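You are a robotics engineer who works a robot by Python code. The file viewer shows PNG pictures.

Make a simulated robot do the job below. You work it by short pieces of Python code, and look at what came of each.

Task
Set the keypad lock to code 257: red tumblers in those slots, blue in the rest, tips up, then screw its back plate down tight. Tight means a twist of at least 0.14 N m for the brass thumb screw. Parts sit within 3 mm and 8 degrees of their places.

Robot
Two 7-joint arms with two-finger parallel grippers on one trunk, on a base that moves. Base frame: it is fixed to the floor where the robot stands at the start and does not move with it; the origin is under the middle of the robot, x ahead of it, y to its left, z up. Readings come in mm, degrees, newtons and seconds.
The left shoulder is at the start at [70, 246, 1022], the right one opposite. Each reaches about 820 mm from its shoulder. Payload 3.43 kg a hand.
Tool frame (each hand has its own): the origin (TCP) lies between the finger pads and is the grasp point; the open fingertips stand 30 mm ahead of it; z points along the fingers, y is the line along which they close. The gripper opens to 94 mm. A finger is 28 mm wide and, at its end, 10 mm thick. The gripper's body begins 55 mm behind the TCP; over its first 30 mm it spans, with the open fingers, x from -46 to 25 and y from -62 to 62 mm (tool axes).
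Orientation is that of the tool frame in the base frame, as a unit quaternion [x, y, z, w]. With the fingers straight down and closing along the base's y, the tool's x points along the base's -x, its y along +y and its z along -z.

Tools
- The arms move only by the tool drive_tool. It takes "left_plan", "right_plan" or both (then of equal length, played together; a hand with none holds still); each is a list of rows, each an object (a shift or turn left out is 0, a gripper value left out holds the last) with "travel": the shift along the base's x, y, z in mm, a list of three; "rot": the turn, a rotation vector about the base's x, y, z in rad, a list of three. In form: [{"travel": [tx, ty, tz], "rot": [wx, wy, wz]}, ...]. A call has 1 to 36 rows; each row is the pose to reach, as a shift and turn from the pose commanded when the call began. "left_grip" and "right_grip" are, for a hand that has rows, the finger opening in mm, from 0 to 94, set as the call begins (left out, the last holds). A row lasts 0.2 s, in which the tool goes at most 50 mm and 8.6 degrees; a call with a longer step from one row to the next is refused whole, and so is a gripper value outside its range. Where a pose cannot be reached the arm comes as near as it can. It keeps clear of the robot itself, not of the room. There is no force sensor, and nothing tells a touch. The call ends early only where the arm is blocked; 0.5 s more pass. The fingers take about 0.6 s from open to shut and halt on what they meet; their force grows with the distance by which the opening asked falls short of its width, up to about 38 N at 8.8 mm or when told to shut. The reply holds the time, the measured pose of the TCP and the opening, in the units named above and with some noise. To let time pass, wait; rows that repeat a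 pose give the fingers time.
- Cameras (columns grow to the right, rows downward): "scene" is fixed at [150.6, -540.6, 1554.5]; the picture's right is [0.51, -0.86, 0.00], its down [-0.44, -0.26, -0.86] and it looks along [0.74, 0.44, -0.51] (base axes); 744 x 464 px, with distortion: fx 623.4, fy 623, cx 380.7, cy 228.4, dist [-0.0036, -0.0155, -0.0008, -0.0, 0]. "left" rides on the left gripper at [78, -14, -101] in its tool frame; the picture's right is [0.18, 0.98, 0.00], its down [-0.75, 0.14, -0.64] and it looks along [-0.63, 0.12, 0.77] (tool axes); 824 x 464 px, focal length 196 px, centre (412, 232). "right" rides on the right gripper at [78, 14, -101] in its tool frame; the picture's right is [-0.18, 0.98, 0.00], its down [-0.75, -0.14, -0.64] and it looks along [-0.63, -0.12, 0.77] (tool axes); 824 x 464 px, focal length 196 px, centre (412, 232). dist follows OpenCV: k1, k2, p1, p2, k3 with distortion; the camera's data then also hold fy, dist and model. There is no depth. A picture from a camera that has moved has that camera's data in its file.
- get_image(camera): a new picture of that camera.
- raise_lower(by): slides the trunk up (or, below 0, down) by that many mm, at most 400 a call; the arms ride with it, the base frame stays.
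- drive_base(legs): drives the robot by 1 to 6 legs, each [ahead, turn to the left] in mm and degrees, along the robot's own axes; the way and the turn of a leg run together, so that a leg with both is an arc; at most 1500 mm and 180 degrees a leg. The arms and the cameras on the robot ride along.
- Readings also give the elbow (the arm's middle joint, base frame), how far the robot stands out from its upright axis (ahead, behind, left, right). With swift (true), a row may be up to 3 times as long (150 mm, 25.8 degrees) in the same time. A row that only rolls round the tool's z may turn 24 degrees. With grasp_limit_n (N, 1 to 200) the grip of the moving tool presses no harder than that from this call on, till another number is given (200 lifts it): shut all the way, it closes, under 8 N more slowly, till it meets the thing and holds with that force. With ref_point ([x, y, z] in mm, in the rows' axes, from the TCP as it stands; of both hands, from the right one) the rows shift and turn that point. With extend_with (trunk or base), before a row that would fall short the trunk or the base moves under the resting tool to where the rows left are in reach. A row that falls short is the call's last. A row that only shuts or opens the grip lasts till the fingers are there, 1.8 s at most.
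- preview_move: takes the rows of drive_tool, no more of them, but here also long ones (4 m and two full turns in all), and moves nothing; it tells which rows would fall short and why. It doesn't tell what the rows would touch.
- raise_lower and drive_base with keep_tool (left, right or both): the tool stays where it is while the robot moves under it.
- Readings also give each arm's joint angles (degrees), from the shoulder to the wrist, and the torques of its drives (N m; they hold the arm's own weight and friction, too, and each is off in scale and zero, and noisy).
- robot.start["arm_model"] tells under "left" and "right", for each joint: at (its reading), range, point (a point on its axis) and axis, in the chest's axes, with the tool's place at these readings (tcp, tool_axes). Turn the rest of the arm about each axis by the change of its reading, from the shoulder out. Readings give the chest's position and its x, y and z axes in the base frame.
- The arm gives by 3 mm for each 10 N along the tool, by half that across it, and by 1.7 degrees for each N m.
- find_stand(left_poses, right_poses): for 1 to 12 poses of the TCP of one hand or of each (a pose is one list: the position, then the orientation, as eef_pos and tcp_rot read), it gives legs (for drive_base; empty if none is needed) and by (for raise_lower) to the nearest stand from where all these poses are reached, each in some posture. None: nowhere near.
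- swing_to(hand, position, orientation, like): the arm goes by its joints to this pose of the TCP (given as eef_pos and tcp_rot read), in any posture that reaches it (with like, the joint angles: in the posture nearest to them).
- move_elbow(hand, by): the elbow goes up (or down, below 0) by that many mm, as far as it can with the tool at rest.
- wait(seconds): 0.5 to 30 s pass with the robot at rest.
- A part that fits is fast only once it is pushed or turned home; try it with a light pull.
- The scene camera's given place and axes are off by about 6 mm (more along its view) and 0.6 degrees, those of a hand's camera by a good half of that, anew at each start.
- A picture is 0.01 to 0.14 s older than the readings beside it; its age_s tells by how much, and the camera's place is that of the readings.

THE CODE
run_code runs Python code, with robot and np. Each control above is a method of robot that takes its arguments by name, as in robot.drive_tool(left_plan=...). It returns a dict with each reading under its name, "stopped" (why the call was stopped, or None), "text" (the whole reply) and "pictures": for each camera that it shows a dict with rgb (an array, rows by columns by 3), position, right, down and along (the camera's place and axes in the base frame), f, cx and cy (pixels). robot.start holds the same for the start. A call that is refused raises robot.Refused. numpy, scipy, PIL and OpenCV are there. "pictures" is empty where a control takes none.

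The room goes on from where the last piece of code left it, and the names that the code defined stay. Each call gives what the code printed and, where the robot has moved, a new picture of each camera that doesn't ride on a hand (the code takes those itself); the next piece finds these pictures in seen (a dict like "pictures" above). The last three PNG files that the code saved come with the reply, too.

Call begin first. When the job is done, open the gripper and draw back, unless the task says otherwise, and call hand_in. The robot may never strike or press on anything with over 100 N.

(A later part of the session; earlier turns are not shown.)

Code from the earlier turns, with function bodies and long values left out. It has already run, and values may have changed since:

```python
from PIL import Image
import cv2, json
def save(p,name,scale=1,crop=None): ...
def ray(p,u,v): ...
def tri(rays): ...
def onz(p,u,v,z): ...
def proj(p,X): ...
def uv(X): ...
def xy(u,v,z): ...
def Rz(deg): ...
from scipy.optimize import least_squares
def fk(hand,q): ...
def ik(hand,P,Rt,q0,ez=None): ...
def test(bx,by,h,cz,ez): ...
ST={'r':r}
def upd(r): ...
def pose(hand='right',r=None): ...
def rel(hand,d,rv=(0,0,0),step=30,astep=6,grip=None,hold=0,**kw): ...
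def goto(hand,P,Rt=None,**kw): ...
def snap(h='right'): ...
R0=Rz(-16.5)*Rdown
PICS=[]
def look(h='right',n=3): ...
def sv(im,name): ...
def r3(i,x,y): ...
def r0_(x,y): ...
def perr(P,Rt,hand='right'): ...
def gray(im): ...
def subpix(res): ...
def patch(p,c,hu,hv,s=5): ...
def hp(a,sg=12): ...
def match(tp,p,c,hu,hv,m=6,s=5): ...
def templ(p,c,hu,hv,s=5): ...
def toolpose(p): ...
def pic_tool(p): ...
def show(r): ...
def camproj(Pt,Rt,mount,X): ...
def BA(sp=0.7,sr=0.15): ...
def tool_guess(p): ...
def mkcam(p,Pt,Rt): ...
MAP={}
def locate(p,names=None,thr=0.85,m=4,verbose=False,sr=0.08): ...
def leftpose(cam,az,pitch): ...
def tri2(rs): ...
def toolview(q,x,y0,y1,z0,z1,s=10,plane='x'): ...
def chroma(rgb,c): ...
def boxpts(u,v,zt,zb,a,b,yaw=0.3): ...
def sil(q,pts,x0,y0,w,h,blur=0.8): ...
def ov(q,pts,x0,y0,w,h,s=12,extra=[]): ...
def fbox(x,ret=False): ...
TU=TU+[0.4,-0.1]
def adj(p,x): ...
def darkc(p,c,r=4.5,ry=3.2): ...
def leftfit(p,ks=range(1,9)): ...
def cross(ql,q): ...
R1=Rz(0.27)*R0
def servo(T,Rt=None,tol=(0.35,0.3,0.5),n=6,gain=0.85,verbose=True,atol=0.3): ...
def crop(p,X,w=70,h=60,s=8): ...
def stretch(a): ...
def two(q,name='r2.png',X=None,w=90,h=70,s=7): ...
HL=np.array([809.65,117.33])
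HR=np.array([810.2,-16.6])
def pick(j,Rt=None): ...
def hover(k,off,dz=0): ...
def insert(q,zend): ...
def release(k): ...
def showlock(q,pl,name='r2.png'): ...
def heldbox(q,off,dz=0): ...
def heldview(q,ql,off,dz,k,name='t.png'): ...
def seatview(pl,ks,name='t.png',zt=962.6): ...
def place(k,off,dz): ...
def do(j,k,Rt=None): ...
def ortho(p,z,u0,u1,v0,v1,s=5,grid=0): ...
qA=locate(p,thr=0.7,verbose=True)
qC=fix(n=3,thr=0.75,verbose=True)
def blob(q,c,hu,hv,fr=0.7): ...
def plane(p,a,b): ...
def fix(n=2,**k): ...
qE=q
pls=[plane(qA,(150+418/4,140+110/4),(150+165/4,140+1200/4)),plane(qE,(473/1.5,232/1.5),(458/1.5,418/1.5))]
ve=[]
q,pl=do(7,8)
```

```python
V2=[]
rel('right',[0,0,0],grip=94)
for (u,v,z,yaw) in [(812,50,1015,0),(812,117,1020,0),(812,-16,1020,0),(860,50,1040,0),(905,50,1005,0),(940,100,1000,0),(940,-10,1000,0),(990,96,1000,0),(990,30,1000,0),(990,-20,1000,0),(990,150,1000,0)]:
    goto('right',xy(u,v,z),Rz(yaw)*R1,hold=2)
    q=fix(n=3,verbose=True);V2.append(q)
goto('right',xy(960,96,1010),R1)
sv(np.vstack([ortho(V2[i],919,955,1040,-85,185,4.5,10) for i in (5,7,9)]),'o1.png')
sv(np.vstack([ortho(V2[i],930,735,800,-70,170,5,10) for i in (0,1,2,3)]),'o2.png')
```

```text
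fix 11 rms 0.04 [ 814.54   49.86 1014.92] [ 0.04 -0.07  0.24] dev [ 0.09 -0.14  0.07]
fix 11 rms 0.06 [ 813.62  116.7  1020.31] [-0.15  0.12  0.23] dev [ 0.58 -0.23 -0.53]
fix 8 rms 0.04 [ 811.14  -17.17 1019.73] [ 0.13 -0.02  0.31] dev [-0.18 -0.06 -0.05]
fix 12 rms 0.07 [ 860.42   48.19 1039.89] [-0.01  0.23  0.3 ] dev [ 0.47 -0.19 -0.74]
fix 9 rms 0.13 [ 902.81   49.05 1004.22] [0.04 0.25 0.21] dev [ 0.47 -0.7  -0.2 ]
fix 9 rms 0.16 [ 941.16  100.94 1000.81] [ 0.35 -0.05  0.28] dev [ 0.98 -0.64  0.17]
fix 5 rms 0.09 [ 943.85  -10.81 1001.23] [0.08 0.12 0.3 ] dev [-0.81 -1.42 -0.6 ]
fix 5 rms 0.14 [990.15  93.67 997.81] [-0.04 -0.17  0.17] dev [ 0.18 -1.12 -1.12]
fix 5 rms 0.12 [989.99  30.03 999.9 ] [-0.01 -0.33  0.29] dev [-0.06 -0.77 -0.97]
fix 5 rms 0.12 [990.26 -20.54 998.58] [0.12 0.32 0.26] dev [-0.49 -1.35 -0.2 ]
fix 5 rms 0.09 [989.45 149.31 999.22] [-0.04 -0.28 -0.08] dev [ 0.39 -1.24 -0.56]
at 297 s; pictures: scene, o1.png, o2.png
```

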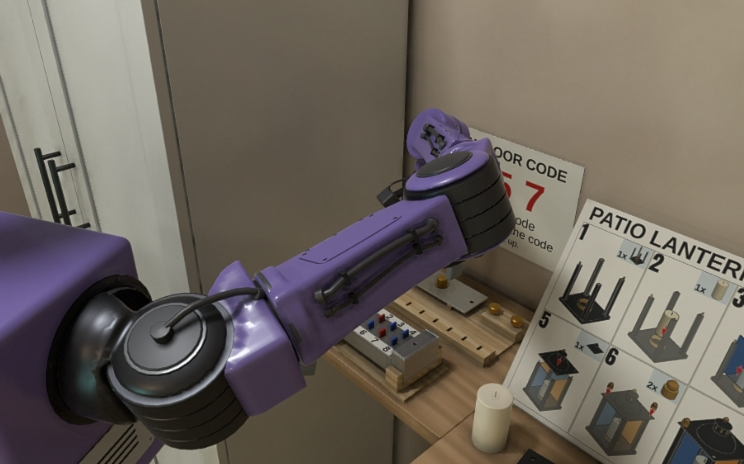

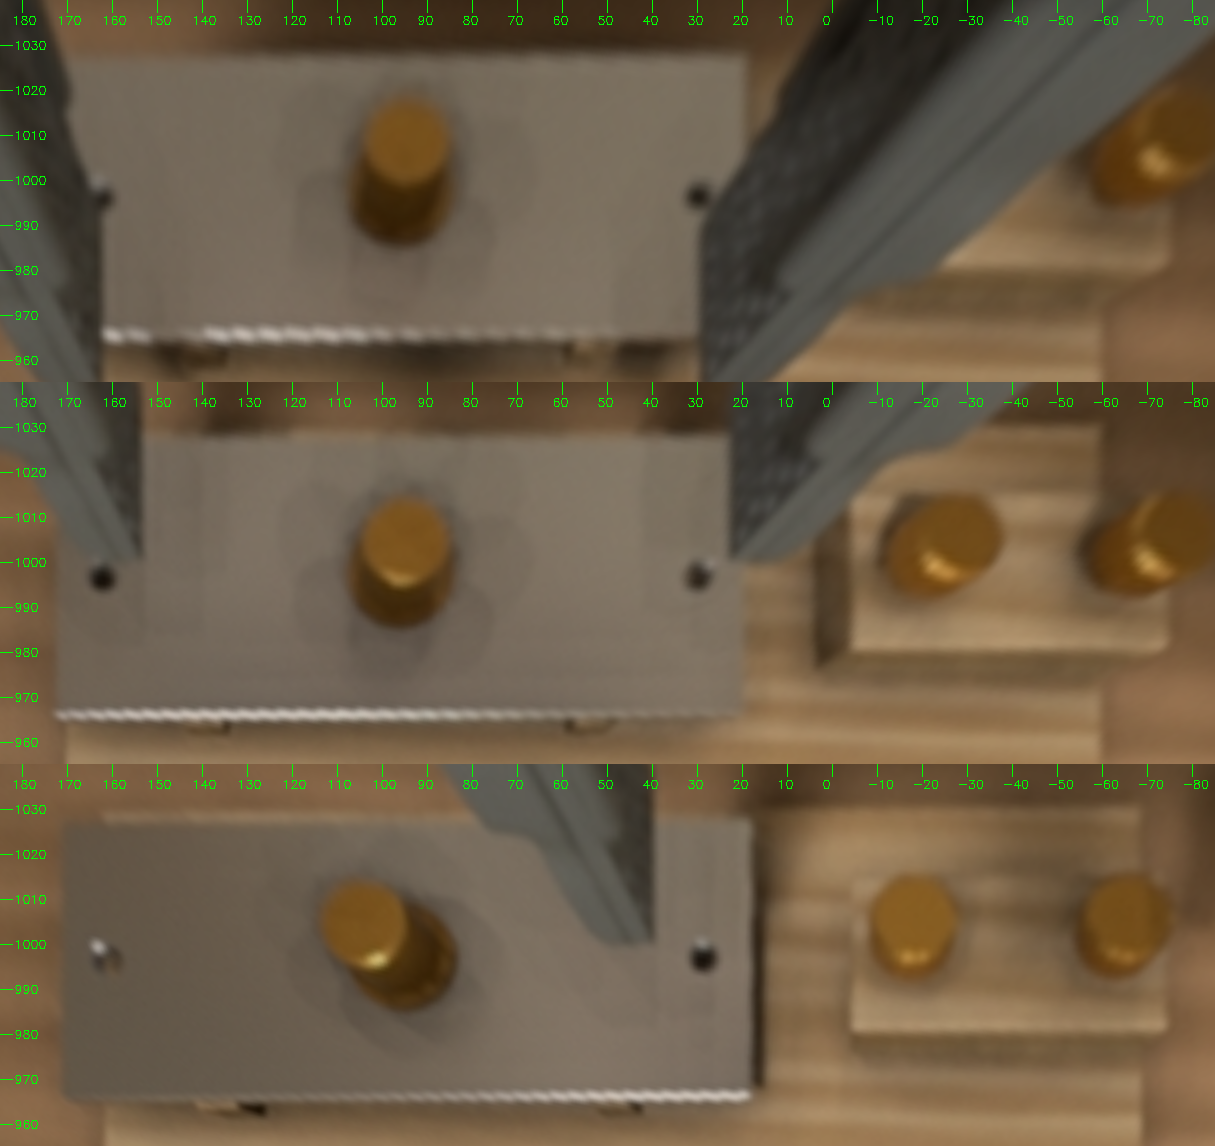

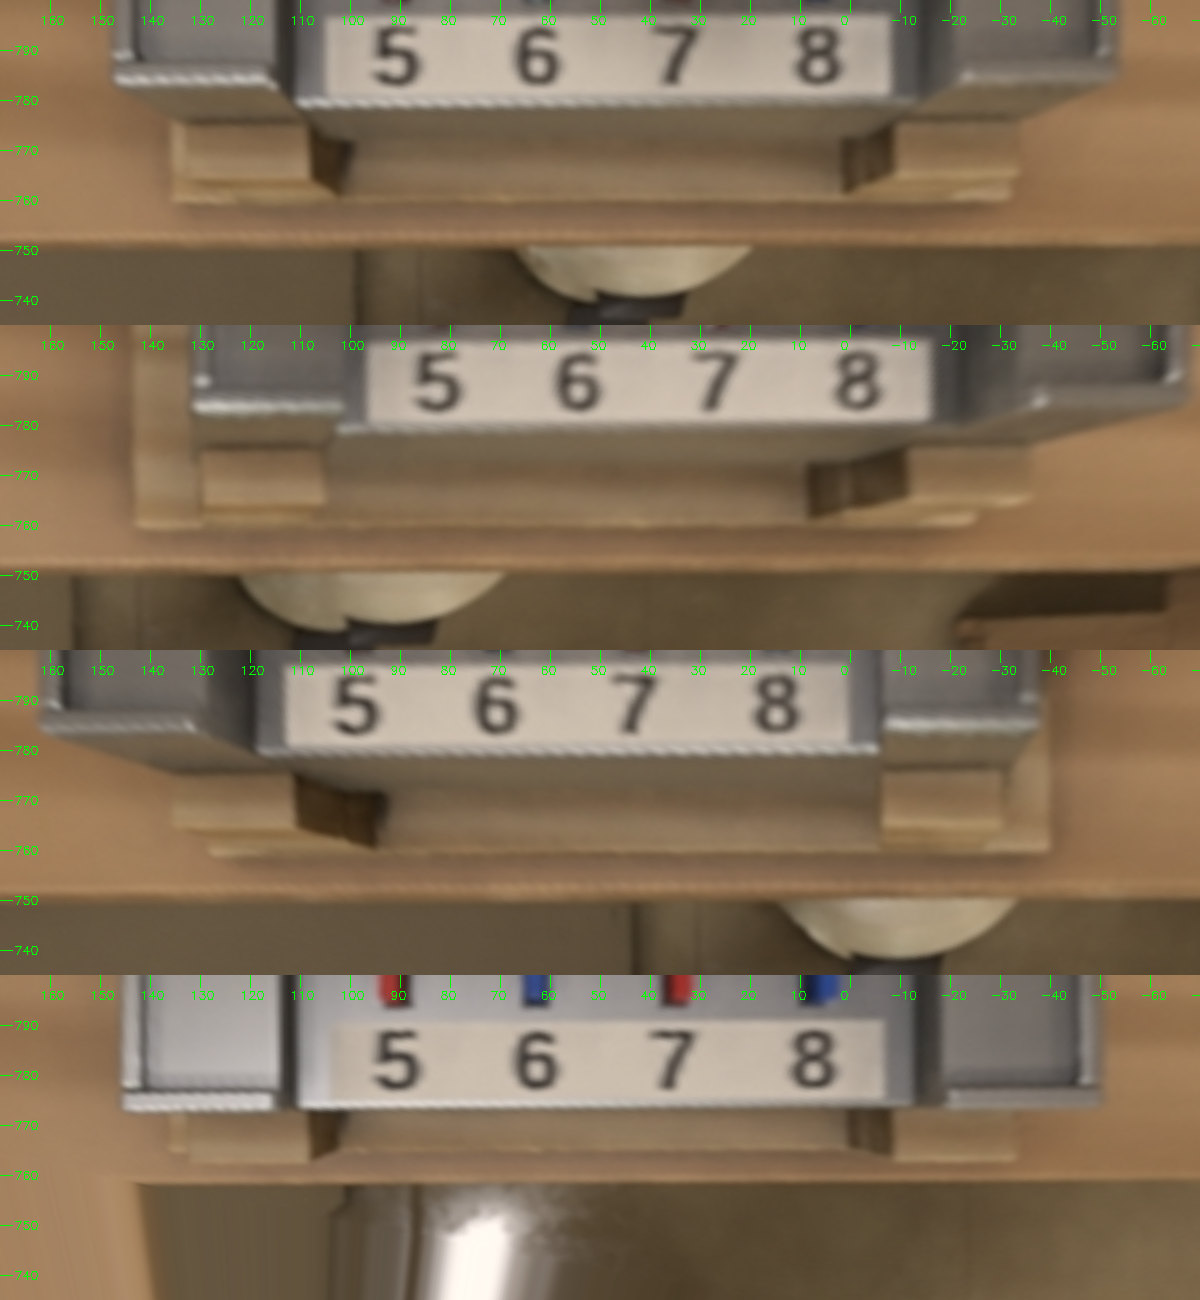

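```python
def cylpts(u,v,zt,zb,r,n=24):
    t=np.linspace(0,2*np.pi,n,endpoint=False)
    return np.array([xy(u+r*np.cos(a),v+r*np.sin(a),z) for z in (zt,zb) for a in t])
def ovc(q,pts,c,w=44,h=44,s=7):
    x0,y0=int(c[0]-w/2),int(c[1]-h/2)
    im=np.array(Image.fromarray(q['rgb']).crop((x0,y0,x0+w,y0+h)).resize((w*s,h*s),Image.BICUBIC))
    px=((proj(q,pts)-[x0,y0])*s).round().astype(np.int32);n=len(px)//2
    cv2.polylines(im,[px[:n]],True,(0,255,0),1);cv2.polylines(im,[px[n:]],True,(0,255,255),1);return im
def brass(rgb):
    a=rgb.astype(np.float32)+3;return a[...,2]/a[...,0]
def fitcyl(x0,qs,W_=44):
    D=[]
    for q in qs:
        c=proj(q,xy(x0[0],x0[1],(x0[2]+x0[3])/2));a,b=int(c[0]-W_/2),int(c[1]-W_/2)
        g=np.clip((0.52-brass(q['rgb'][b:b+W_,a:a+W_]))/0.22,0,1);D.append((q,a,b,g,c))
    def f(x): return np.concatenate([(sil(q,cylpts(*x),a,b,W_,W_)-g).ravel() for q,a,b,g,c in D])
    s=least_squares(f,x0,jac=lambda x:np.array([(f(x+0.05*np.eye(5)[k])-f(x-0.05*np.eye(5)[k]))/0.1 for k in range(5)]).T,loss='soft_l1',f_scale=0.2,max_nfev=25)
    print(s.x);return s.x,np.hstack([ovc(q,cylpts(*s.x),c,W_,W_,6) for q,a,b,g,c in D])
KN,i1=fitcyl([996.5,95.7,933,918,9],[V2[5],V2[7],V2[9],V2[10],V2[8]])
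S1,i2=fitcyl([997,-16,934,922,9],[V2[6],V2[7],V2[9],V2[4],V2[8]])
S2,i3=fitcyl([997,-61,934,922,9],[V2[6],V2[7],V2[9],V2[5],V2[10]])
sv(np.vstack([i1,i2,i3]),'o1.png')
for c,qs in [((996.3,162.5,918),[V2[7],V2[10],V2[4],V2[8]]),((996.6,29.3,918),[V2[7],V2[9],V2[8],V2[6],V2[4]])]:
    rs=[ray(q,*proj(q,blob(q,c,6,6))) for q in qs];rs=[r_ for r_ in rs if np.isfinite(r_[1]).all()]
    X,e=tri(rs);print(uv(X),np.array(e))
```

```text
[997.01  95.91 929.7  916.07   9.61]
[998.42 -17.3  932.95 923.89   8.91]
[998.12 -60.85 935.12 924.58   9.06]
[997.37 162.9  916.41] [0.09 0.13 0.21]
[997.36  29.03 917.19] [0.06 0.07 0.12 0.07 0.03]
at 297 s; pictures: o1.png
```

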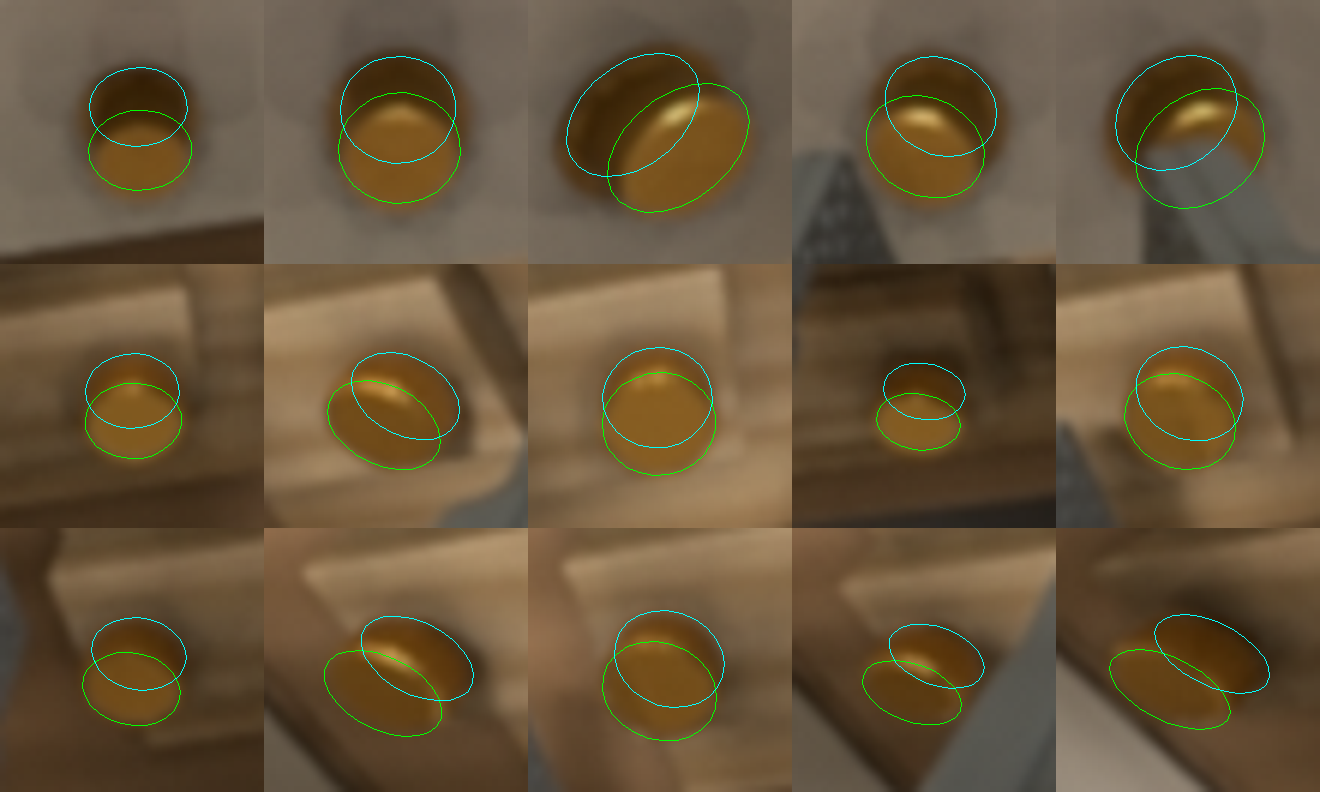

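```python
DIG=[k for k in MAP if k[0]=='d']
VD=[locate(q_,names=DIG,thr=0.8) for q_ in [PICS[V2[i]['id']] for i in range(6)]]
refq={j:(V2[10] if j<2 else V2[7] if j<4 else V2[8] if j<6 else V2[9]) for j in range(8)}
RK=[]
for j in range(8):
    c0=uv(blob(refq[j],[*TU[j],918.],10,7));tp=templ(refq[j],c0,9,6);rs=[]
    for q in VD:
        pp,sc,c2=match(tp,q,c0,9,6,3)
        if sc>0.85: rs.append(ray(q,*pp))
    X,e=tri(rs);print(j,c0,uv(X),np.array(e));RK.append((uv(X),tp))
print('sign corner',uv(tri([ray(qA,941/1.5,514/1.5),ray(qE,1032/1.5,504/1.5),ray(qC,882/1.5,472/1.5)])[0]))
```

```text
0 [914.42 155.8  918.  ] [1059.87  267.48  411.9 ] [0.]
1 [914.82 125.62 918.  ] [914.42 125.59 918.8 ] [0.16 0.16]
2 [914.41  95.71 918.  ] [913.93  95.65 919.14] [0.13 0.13]
3 [914.79  65.7  918.  ] [914.37  65.8  919.21] [0.12 0.13 0.04]
4 [914.47  35.79 918.  ] [ 863.34  112.37 1094.59] [0.]
5 [914.55   5.59 918.  ] [914.79   5.52 917.91] [0.06 0.06]
6 [914.92 -24.26 918.  ] [915.13 -24.4  918.54] [0.37 0.15 0.29]
7 [915.14 -54.39 918.  ] [915.32 -54.16 918.5 ] [0.06 0.14 0.16]
sign corner [1074.71  184.06  989.79]
at 297 s; pictures: none, as the robot has not moved
```

```python
for j in range(8):
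    c0=uv(blob(refq[j],[*TU[j],918.5],10,7))
    MAP['rk%d'%j]=(np.array([914.35+0.13*j,155.7-30*j,918.5]),templ(refq[j],c0,9,6),9,6)
qr=VD[0]
EX={'blkL':((768,118,938),9,16),'blkR':((768,-17,938),9,16),'baseL':((765,141,906),8,8),'baseR':((766,-40,906),8,8),'junc':((756,-113,902),12,12),'rimFL':((774,120,965),4,15),'rimFR':((774.5,-20,965),4,15),'rimBL':((846,120,965),4,15),'rimBR':((846.5,-20,965),4,15)}
ims=[]
for k,(c,hu,hv) in EX.items():
    MAP[k]=(np.array(c,float),templ(qr,c,hu,hv),hu,hv)
    out=[]
    for q in VD[1:4]+[locate(PICS[7]),locate(PICS[4]),locate(PICS[0])]:
        pp,sc,c2=match(MAP[k][1],q,c,hu,hv,4);out.append('%.2f(%.1f,%.1f)'%(sc,*(c2-c)[:2]))
    print(k,out)
NOD=[k for k in MAP if k[0]!='d']
for i in [7,4,0]+[V2[j]['id'] for j in (1,2,3)]:
    a=locate(PICS[i],names=DIG,thr=0.8);b=locate(PICS[i],names=NOD,thr=0.85);print(i,uv(b['P']-a['P']),b.get('used'),round(b.get('rms',0),2))
```

```text
blkL ['0.62(-0.1,0.6)', '0.85(0.2,0.0)', '0.33(-3.2,-0.1)', '0.97(-0.0,-0.1)', '0.58(-0.8,0.1)', '0.84(-0.1,0.2)']
blkR ['0.83(0.3,0.5)', '0.65(0.1,-0.7)', '0.49(0.7,-0.3)', '0.94(0.0,0.0)', '0.56(-0.2,-0.0)', '0.94(0.1,0.1)']
baseL ['0.86(-0.2,-0.4)', '0.73(-0.2,0.2)', '0.25(3.2,-0.7)', '0.90(-0.2,-0.1)', '0.59(0.1,-0.4)', '0.90(-0.2,-0.3)']
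baseR ['0.92(-0.1,-0.3)', '0.79(0.0,0.6)', '0.27(-2.2,0.8)', '0.96(-0.0,-0.1)', '0.69(0.0,-1.9)', '0.94(-0.2,-0.0)']
junc ['0.97(0.3,1.4)', '0.93(-0.1,-1.5)', '0.91(1.5,-0.8)', '0.98(-0.2,0.1)', '0.92(0.6,-0.6)', '0.98(-0.0,0.1)']
rimFL ['0.88(-0.2,0.6)', '0.90(0.0,-0.5)', '0.85(0.4,0.2)', '0.99(-0.0,0.1)', '0.85(0.5,0.4)', '0.95(0.0,0.5)']
rimFR ['0.81(0.5,0.2)', '0.84(-0.1,-2.0)', '0.70(0.0,-0.2)', '0.98(-0.0,-0.3)', '0.68(0.2,0.1)', '0.94(0.2,-0.1)']
rimBL ['0.21(-2.8,-2.1)', '0.00(2.8,4.0)', '0.28(-0.9,-3.4)', '0.97(-1.7,0.8)', '0.00(4.0,-2.4)', '0.00(3.8,-4.0)']
rimBR ['0.57(0.2,-2.0)', '0.00(0.2,-4.0)', '0.60(-0.9,-0.1)', '0.90(-0.5,0.0)', '0.42(-0.6,-2.5)', '0.26(-2.9,2.4)']
7 [-0.08 -0.06  0.14] ['blkL', 'blkR', 'baseL', 'baseR', 'junc', 'rimFL', 'rimFR', 'rimBL', 'rimBR'] 0.48
4 [-0.54 -0.42 -0.2 ] ['junc', 'rimFL'] 0.01
0 [-0.   -0.25 -0.3 ] ['blkR', 'baseL', 'baseR', 'junc', 'rimFL', 'rimFR'] 0.29
212 [-0.2  -0.19  1.6 ] ['baseL', 'baseR', 'junc', 'rimFL'] 0.4
213 [-0.31  0.5  -0.65] ['rk7', 'blkL', 'junc', 'rimFL'] 0.28
214 [-0.62 -0.35  0.01] ['rk3', 'rk6', 'junc', 'rimFL'] 0.39
at 297 s; pictures: none, as the robot has not moved
```

```python
for k in ['rimBL','rimBR']: del MAP[k]
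RKS=[k for k in MAP if k.startswith('rk')]
FRONT=['blkL','blkR','baseL','baseR','junc','rimFL','rimFR']
ACTIVE=RKS+DIG
def fix(n=2,**k):
    k.setdefault('thr',0.8);k.setdefault('names',ACTIVE)
    return locate(look(n=n),**k)
KP=np.array([997.0,95.9])
goto('right',xy(*KP,985),R0,grip=34,hold=2)
q=servo([*KP,968],R0,tol=(0.8,0.6,1),atol=0.4,n=3)
q=servo([*KP,952],R0,tol=(0.4,0.4,0.6),atol=0.3,n=6)
save(q,'r.png',1.5)
sv(ortho(q,917,955,1040,10,185,7,5),'o1.png')
print(ST['r']['right_joint angles'],ST['r']['right_joint torques'])
```

```text
servo 1 at [996.35  95.92 968.31] err [ 0.65 -0.02 -0.31] rot [ 0.03  0.17 -0.04] feat 8
servo 1 at [996.73  96.2  952.52] err [ 0.27 -0.3  -0.52] rot [-0.03  0.12  0.07] feat 8
[100.3, 33.0, 55.6, 53.4, -39.8, -86.6, 67.9] [20.36, -1.14, 6.12, -2.3, 0.15, 0.06, 0.03]
at 301 s; pictures: scene, r.png, o1.png
```

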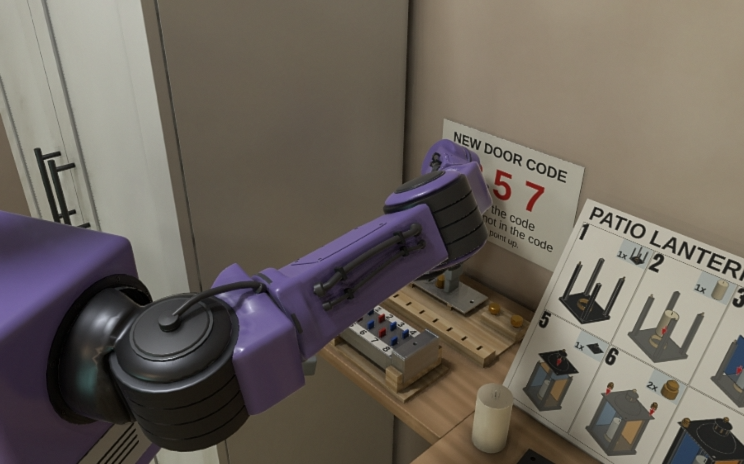

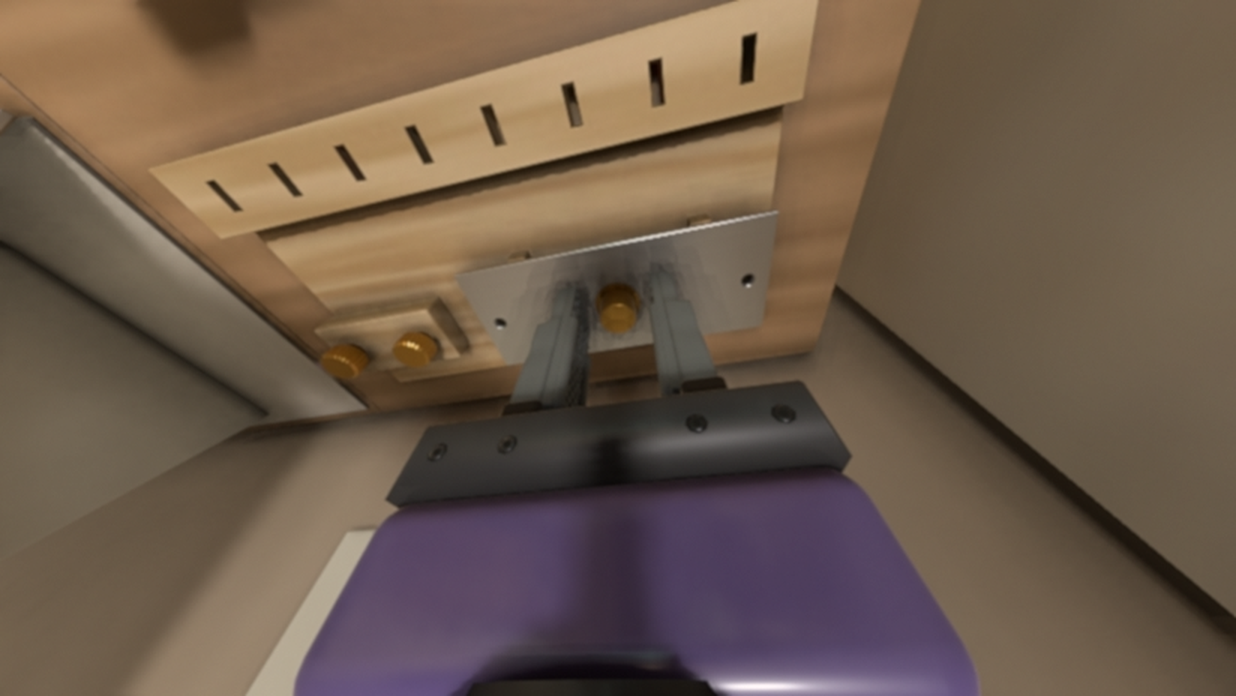

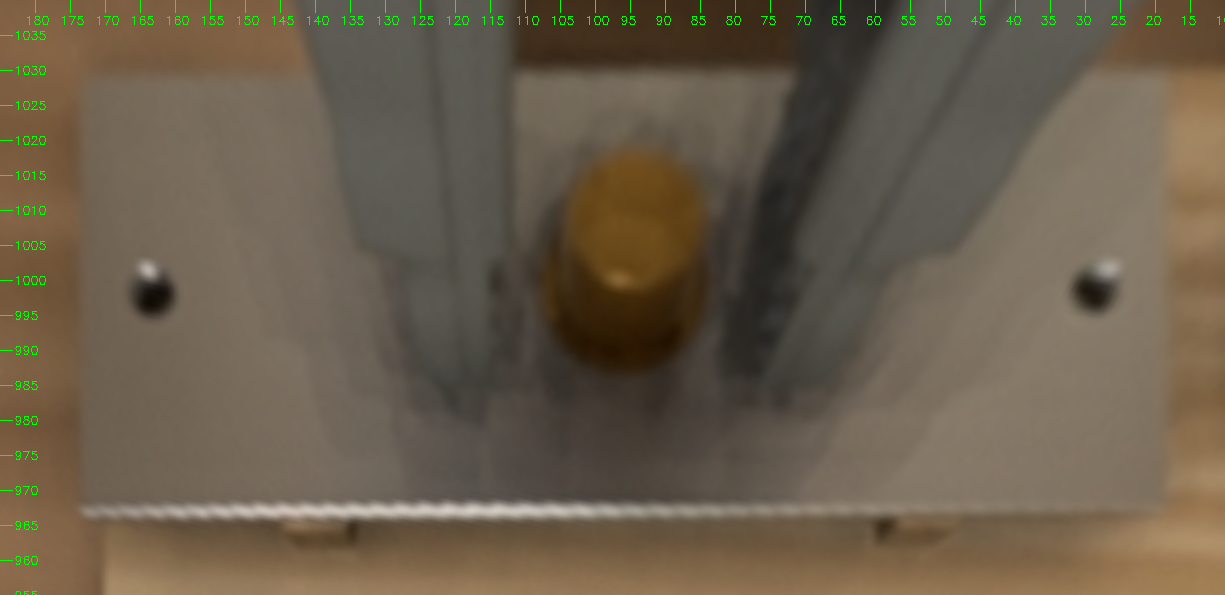

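```python
q=servo([997.6,95.9,952],R0,tol=(0.4,0.4,0.6),atol=0.3,n=4)
r=rel('right',[0,0,0],grip=0,hold=4,grasp_limit_n=200);print(r['right_grip_width'])
qg=fix(n=3,verbose=True)
r=rel('right',[0,0,12],step=3);r=rel('right',[0,0,30],step=10,hold=1);print(r['right_grip_width'],r['right_joint torques'])
q=fix(n=3,verbose=True)
def plateview(q,z=34,s=7):
    # plane z in the tool frame; picture up = -x, right = -y
    xs=-42+(np.arange(84*s)+.5)/s;ys=88-(np.arange(176*s)+.5)/s
    yy,xx=np.meshgrid(ys,xs);X=q['P']+q['Rt'].apply(np.stack([xx,yy,np.full_like(xx,z)],-1).reshape(-1,3))
    px=proj(q,X).reshape(xx.shape+(2,)).astype(np.float32)
    return cv2.remap(q['rgb'],px[...,0]-.5,px[...,1]-.5,cv2.INTER_CUBIC)
sv(np.vstack([plateview(qg),plateview(q)]),'o1.png')
def toolblob(q,c,h=6,s=6):
    xs=c[0]-h+(np.arange(2*h*s)+.5)/s;ys=c[1]-h+(np.arange(2*h*s)+.5)/s
    yy,xx=np.meshgrid(ys,xs);X=q['P']+q['Rt'].apply(np.stack([xx,yy,np.full_like(xx,c[2])],-1).reshape(-1,3))
    px=proj(q,X).reshape(xx.shape+(2,)).astype(np.float32)
    g=cv2.GaussianBlur(gray(cv2.remap(q['rgb'],px[...,0]-.5,px[...,1]-.5,cv2.INTER_CUBIC)),(0,0),1.5)
    w=np.clip(np.median(g)*0.75-g,0,None);w=np.minimum(w,w.max()*0.4)
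    return np.array([(xx*w).sum(),(yy*w).sum()])/w.sum()
for qq in (qg,q): print(toolblob(qq,(0,67,34)),toolblob(qq,(0,-67,34)))
```

```text
servo 4 at [997.14  96.23 951.94] err [ 0.46 -0.33  0.06] rot [-0.04  0.1  -0.14] feat 8
16.8
fix 8 rms 0.41 [997.53  96.38 952.28] [-0.12  0.07  0.21] dev [ 1.6  -1.37  0.57]
16.8 [21.61, -2.01, 7.41, -3.04, 0.12, -0.1, 0.0]
fix 8 rms 0.28 [997.04  96.89 993.2 ] [-0.11  0.12  0.19] dev [ 1.06 -0.96 -0.15]
[ 0.44 66.52] [  0.14 -66.3 ]
[-0.82 68.84] [ -0.49 -68.92]
at 307 s; pictures: scene, o1.png
```

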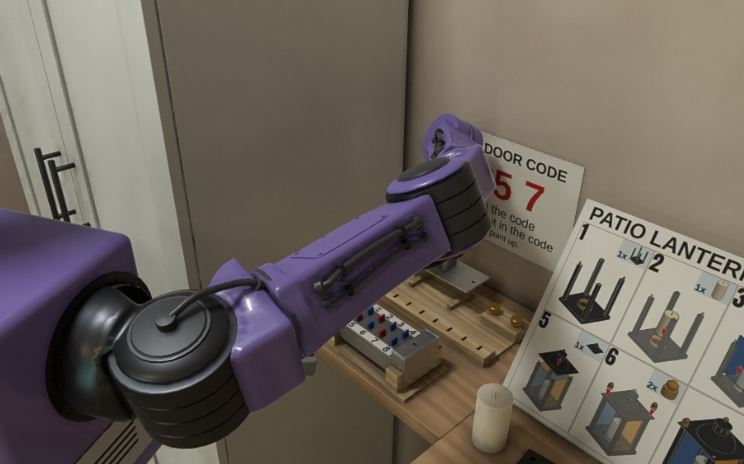

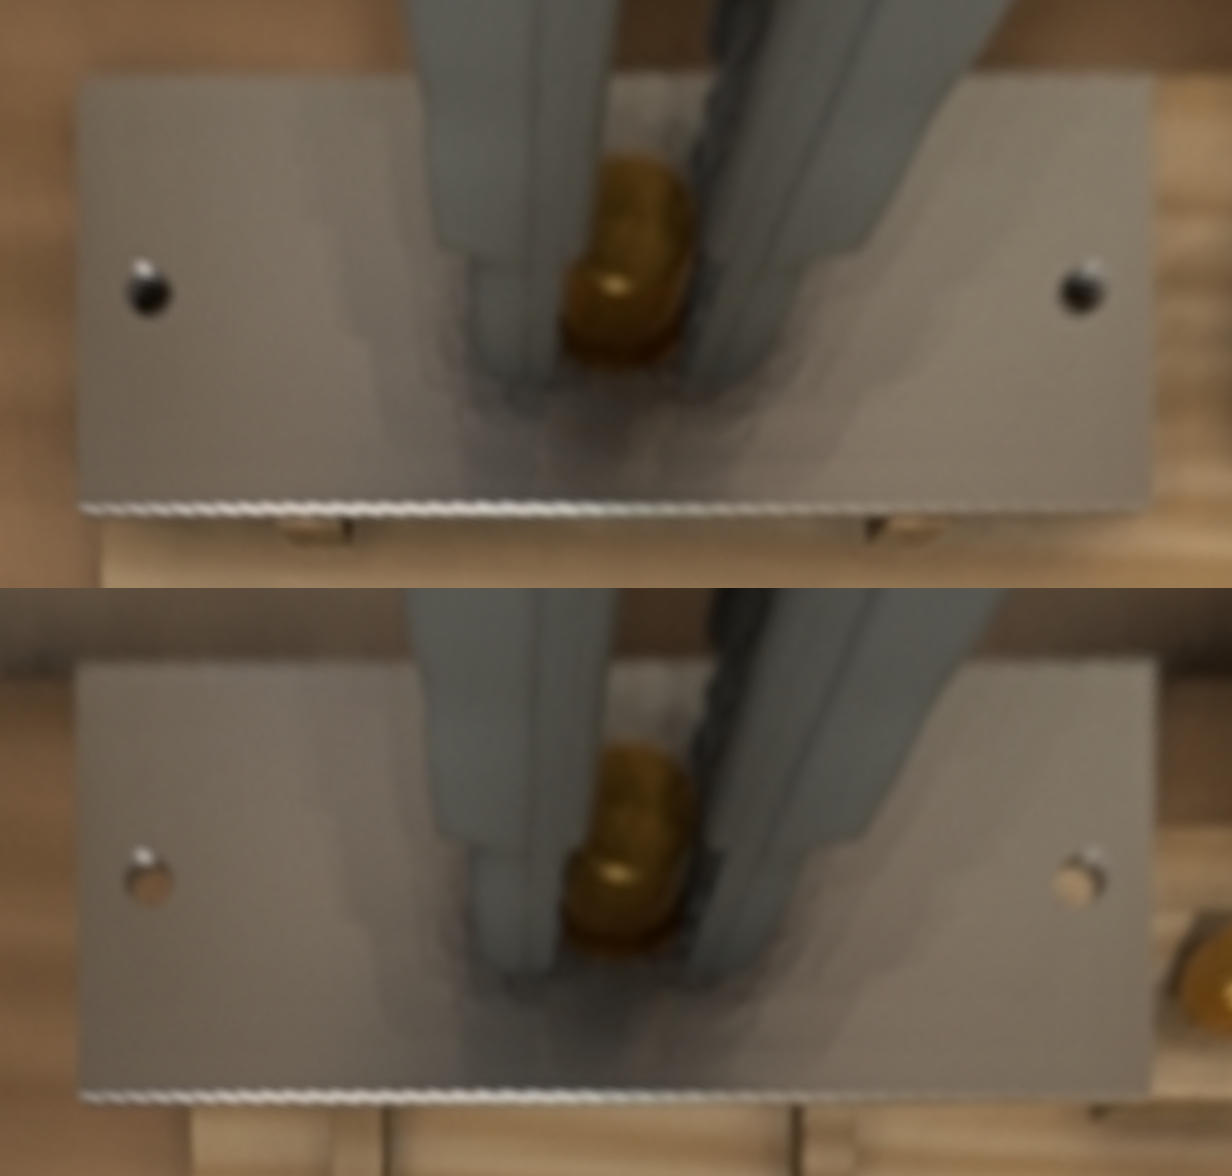

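```python
PC=(HL+HR)/2;RP=Rz(0.08)*R0
TPL=np.array([PC[0]-0.1,PC[1]+0.15])
goto('right',xy(975,90,1025),RP,step=15)
goto('right',xy(*TPL,1025),RP,step=15,hold=1)
ACTIVE=FRONT+RKS+DIG
q=fix(verbose=True);print(q['used'])
q=servo([*TPL,1009],RP,tol=(0.4,0.4,0.8),atol=0.25,n=6);print(q['used'],q['rms'])
pl=look('left')
sv(np.vstack([plateview(q),ortho(q,965,765,805,-38,138,7,5)]),'o1.png');save(pl,'l.png',6,(305,20,520,160))
```

```text
fix 14 rms 0.14 [ 811.97   49.94 1024.32] [0.03 0.06 0.31] dev [ 0.07 -0.35 -0.01]
['blkL', 'blkR', 'baseL', 'baseR', 'junc', 'rimFL', 'rimFR', 'rk1', 'rk2', 'rk7', 'd5', 'd6', 'd7', 'd8']
servo 6 at [ 809.52   49.99 1008.96] err [0.31 0.52 0.04] rot [-0.02  0.01 -0.12] feat 11
['blkL', 'blkR', 'baseL', 'baseR', 'junc', 'rimFL', 'rimFR', 'rk0', 'rk1', 'rk7', 'd8'] 0.1683459727322352
at 314 s; pictures: scene, o1.png, l.png
```

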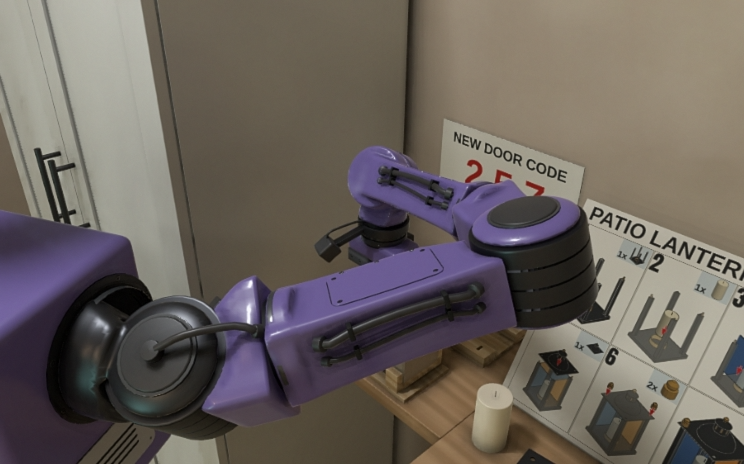

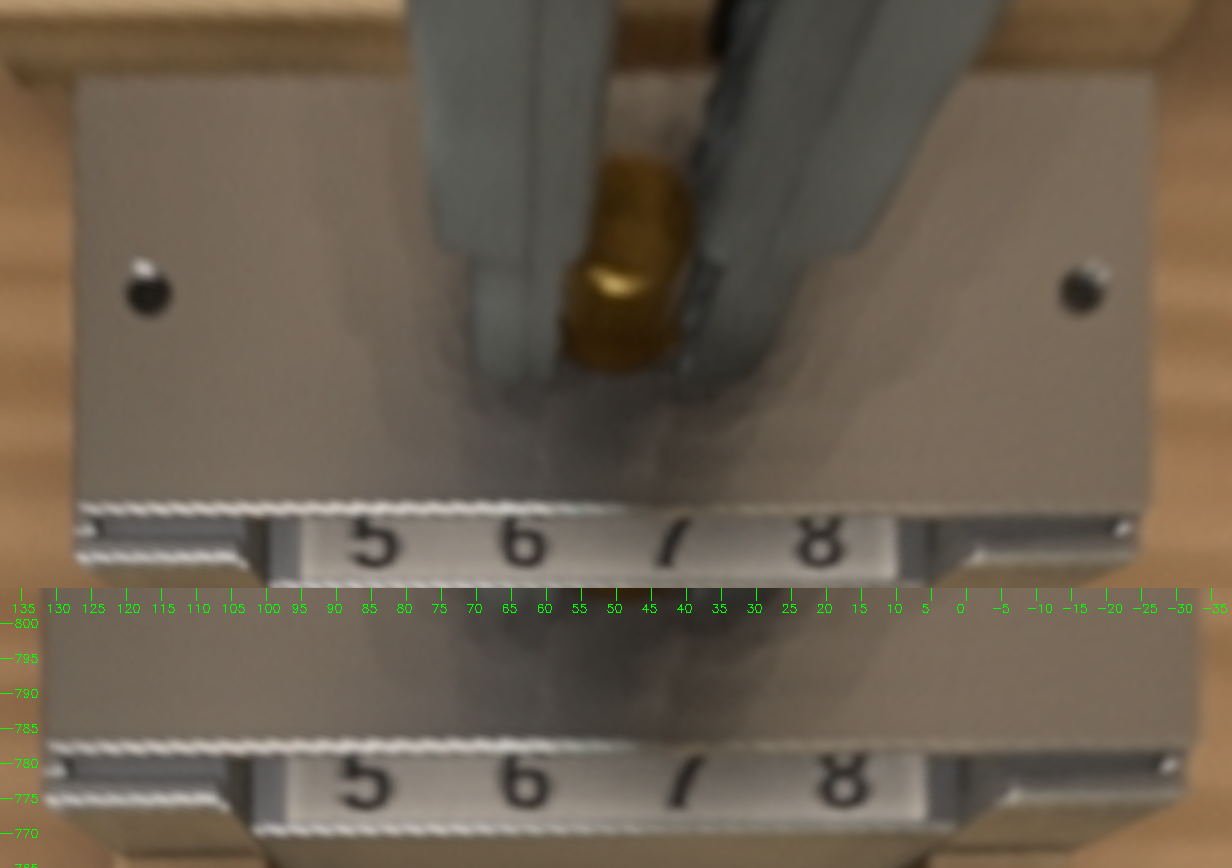

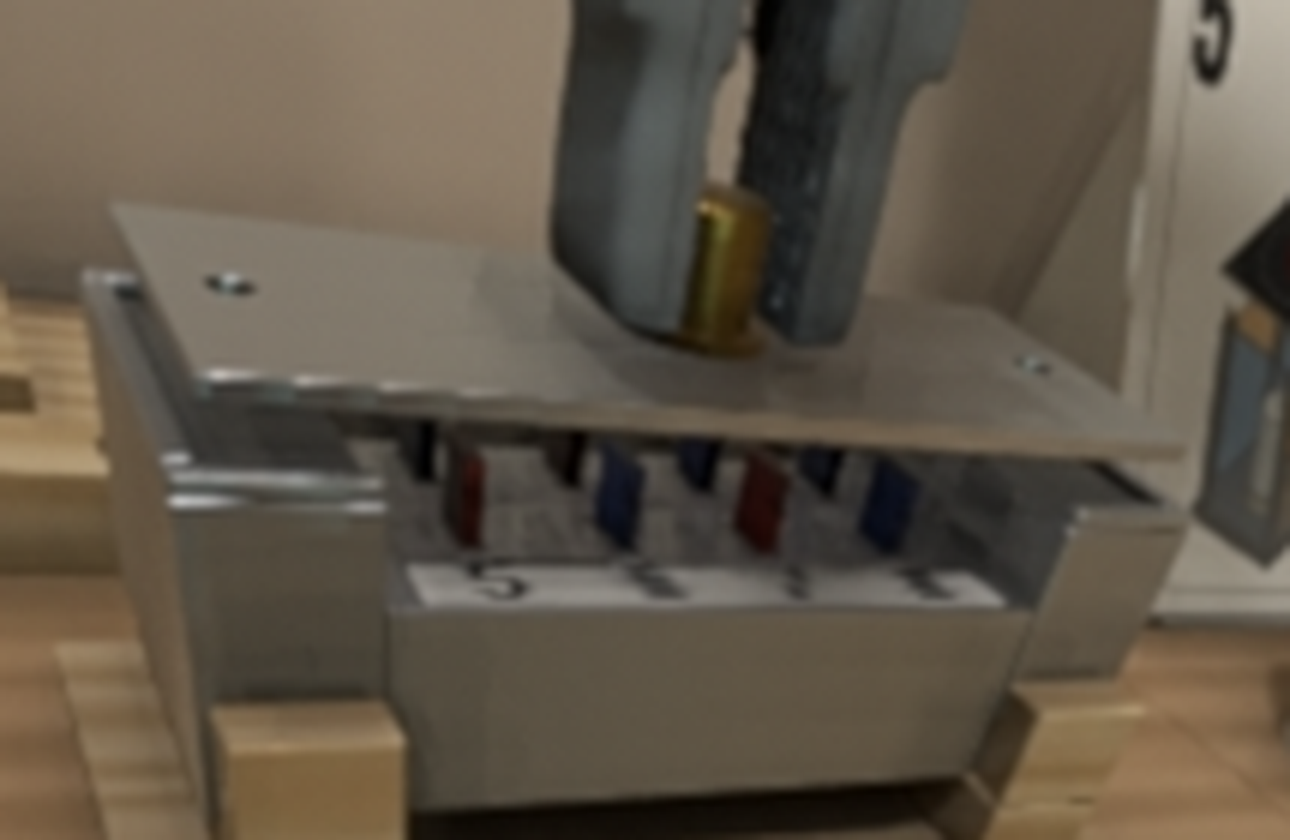

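```python
ACTIVE=FRONT+RKS
q=servo([*TPL,1005.5],RP,tol=(0.3,0.3,0.6),atol=0.25,n=8)
for i in range(3):
    t=uv(q['P']);e=TPL-t[:2]
    r=rel('right',xy(*(e*0.6),-2),step=2,hold=1);q=fix(verbose=True);print(r['right_joint torques'])
pl=look('left')
sv(plateview(q),'o1.png');save(pl,'l.png',6,(305,20,520,160))
```

```text
servo 2 at [ 809.56   50.46 1005.52] err [ 0.26  0.06 -0.02] rot [ 0.02  0.17 -0.18] feat 9
fix 10 rms 0.19 [ 810.25   50.95 1003.49] [ 0.05 -0.19  0.24] dev [-0.31 -0.04  0.67]
[13.07, -4.44, 9.37, -1.12, -0.07, 0.06, -0.05]
fix 10 rms 0.21 [ 810.15   50.29 1001.5 ] [ 0.01 -0.24  0.25] dev [ 0.2  -0.6   0.49]
[12.87, -4.32, 9.27, -0.83, -0.06, 0.05, -0.01]
fix 10 rms 0.22 [ 809.84   50.6  1000.5 ] [ 0.01 -0.17  0.26] dev [ 0.83 -0.6   0.05]
[11.67, -4.25, 7.87, -0.44, 0.3, 0.18, -0.01]
at 318 s; pictures: scene, o1.png, l.png
```

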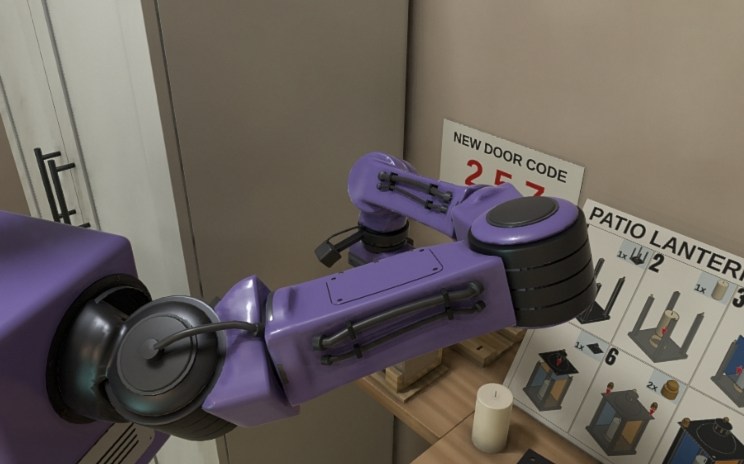

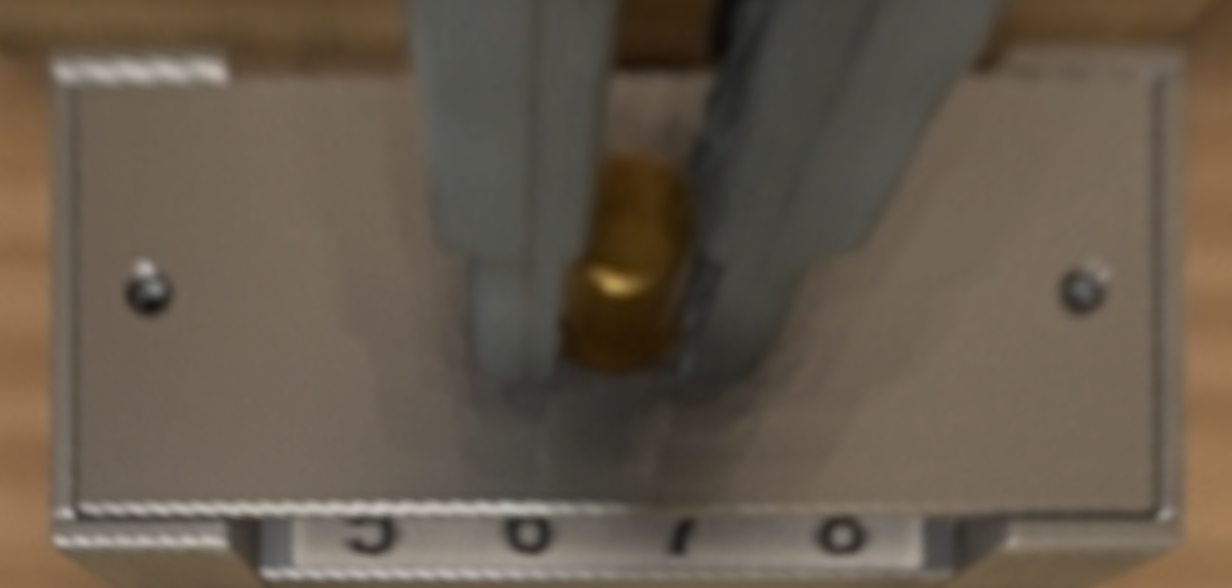

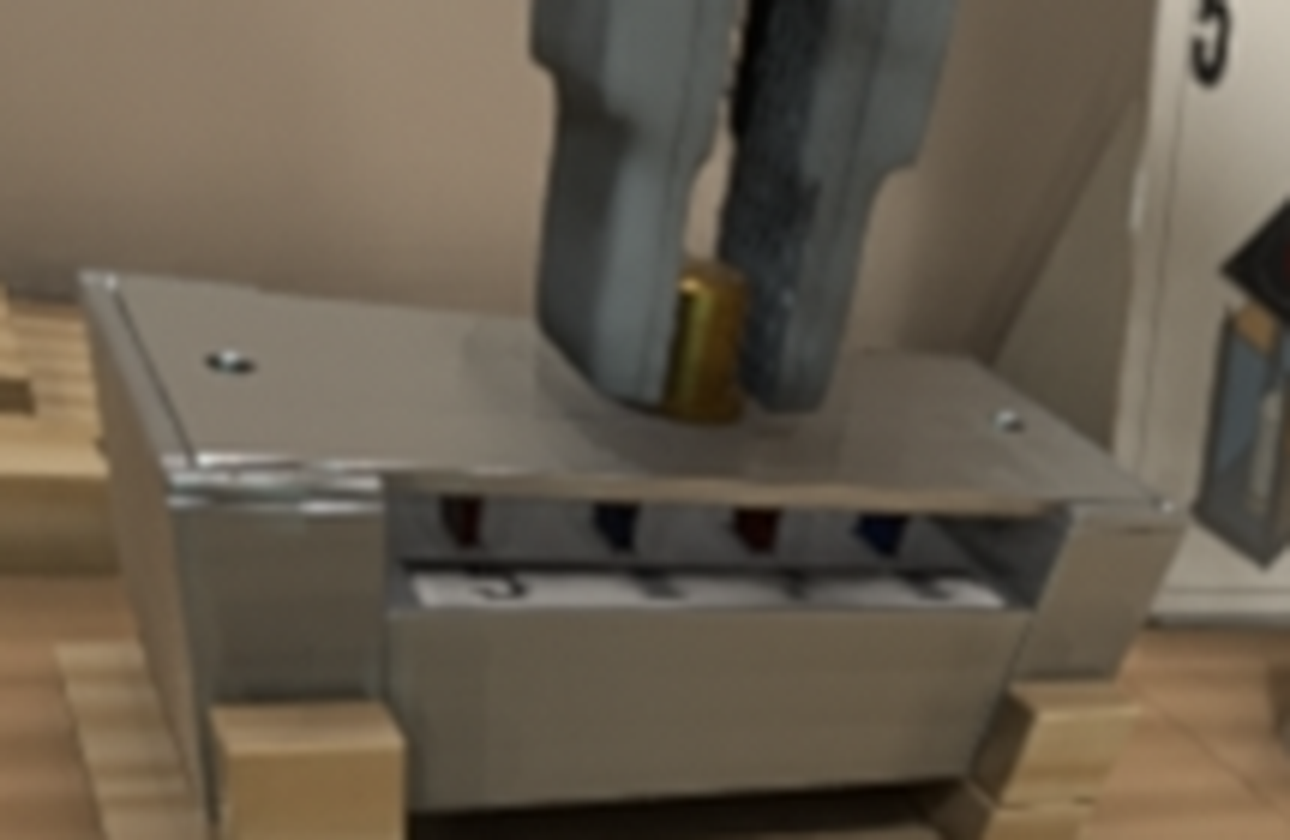

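```python
r=rel('right',[0,0,-1.5],hold=1);q=fix(verbose=True);print(r['right_joint torques'])
r=rel('right',[0,0,1.5],hold=1)
r=rel('right',[0,0,0],grip=34,hold=3);r=rel('right',[0,0,25],step=8)
HV=[]
for H in (HL,HR):
    goto('right',xy(H[0]+79,H[1]-15,1012+15),R1,hold=1);goto('right',xy(H[0]+79,H[1]-15,1005),R1,hold=2)
    HV.append(fix(n=4,names=RKS,verbose=True))
goto('right',xy(880,0,1025),R1)
sv(np.vstack([np.hstack([ortho(q,966,H[0]-15,H[0]+15,H[1]-20,H[1]+20,15,5) for q,H in zip(HV,(HL,HR))]),cv2.resize(ortho(HV[0],966,770,850,-40,140,6,10),(1200,533))]),'o1.png')
```

```text
fix 10 rms 0.19 [ 809.8    50.63 1000.43] [ 0.01 -0.18  0.25] dev [ 0.78 -0.55 -0.01]
[10.9, -3.95, 7.16, -0.06, 0.09, 0.15, 0.0]
fix 6 rms 0.10 [ 891.26  100.93 1005.67] [0.07 0.38 0.25] dev [ 0.75 -1.24 -0.21]
fix 7 rms 0.16 [ 890.56  -33.76 1004.87] [-0.07  0.18 -0.02] dev [-0.44 -0.63 -0.01]
at 327 s; pictures: scene, o1.png
```

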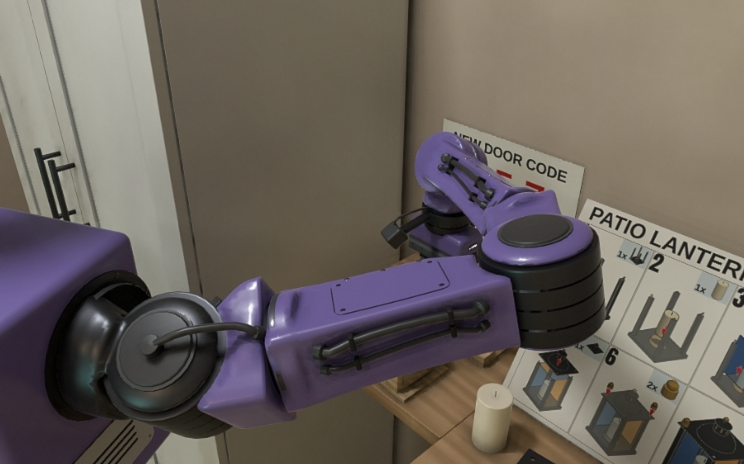

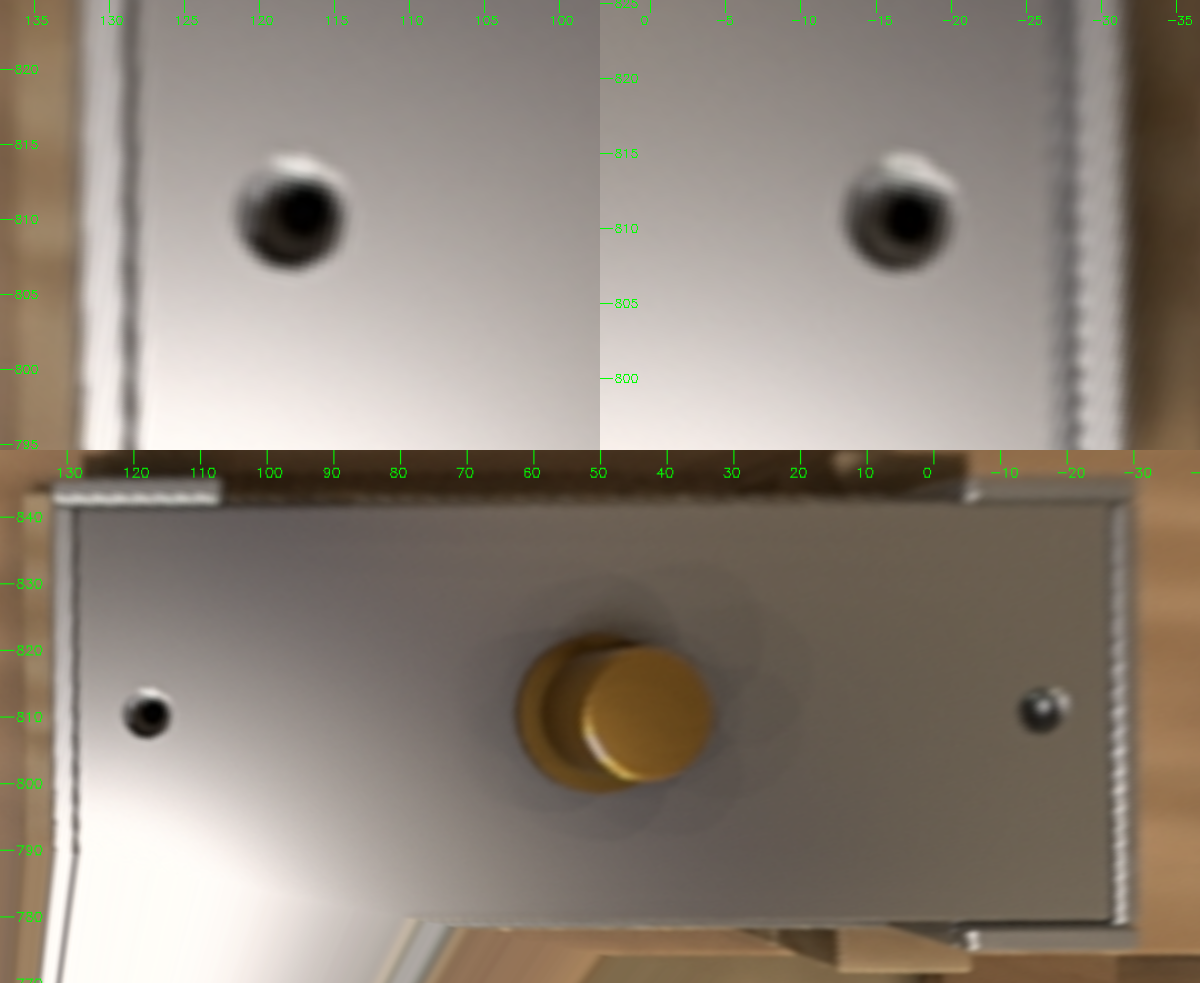

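```python
ACTIVE=RKS
SP=[np.array([998.3,-16.6]),np.array([998.4,-61.3])]
goto('right',xy(960,-10,1010),R1,grip=30)
goto('right',xy(*SP[0],985),R1,step=15,hold=1)
q=servo([*SP[0],970],R1,tol=(0.8,0.6,1),atol=0.4,n=3)
sv(np.hstack([ortho(q,934,975,1025,-80,10,10,5),cv2.resize(ovc(q,cylpts(*SP[0],934,923,9),proj(q,xy(*SP[0],930)),50,50,10),(500,500))]),'o1.png')
print(ST['r']['right_joint angles'],ST['r']['right_joint torques'],uv(np.array(ST['r']['right_elbow'])))
save(look('scene'),'s.png',4,(400,130,680,360))
```

```text
servo 1 at [998.23 -16.82 970.27] err [ 0.07  0.22 -0.27] rot [-0.2  -0.1   0.05] feat 5
[106.5, 50.5, 53.9, 65.4, -44.2, -87.9, 62.8] [16.68, -2.89, 7.25, -1.79, -0.02, 0.06, -0.02] [ 724.2  -191.81 1242.7 ]
at 330 s; pictures: scene, o1.png, s.png
```

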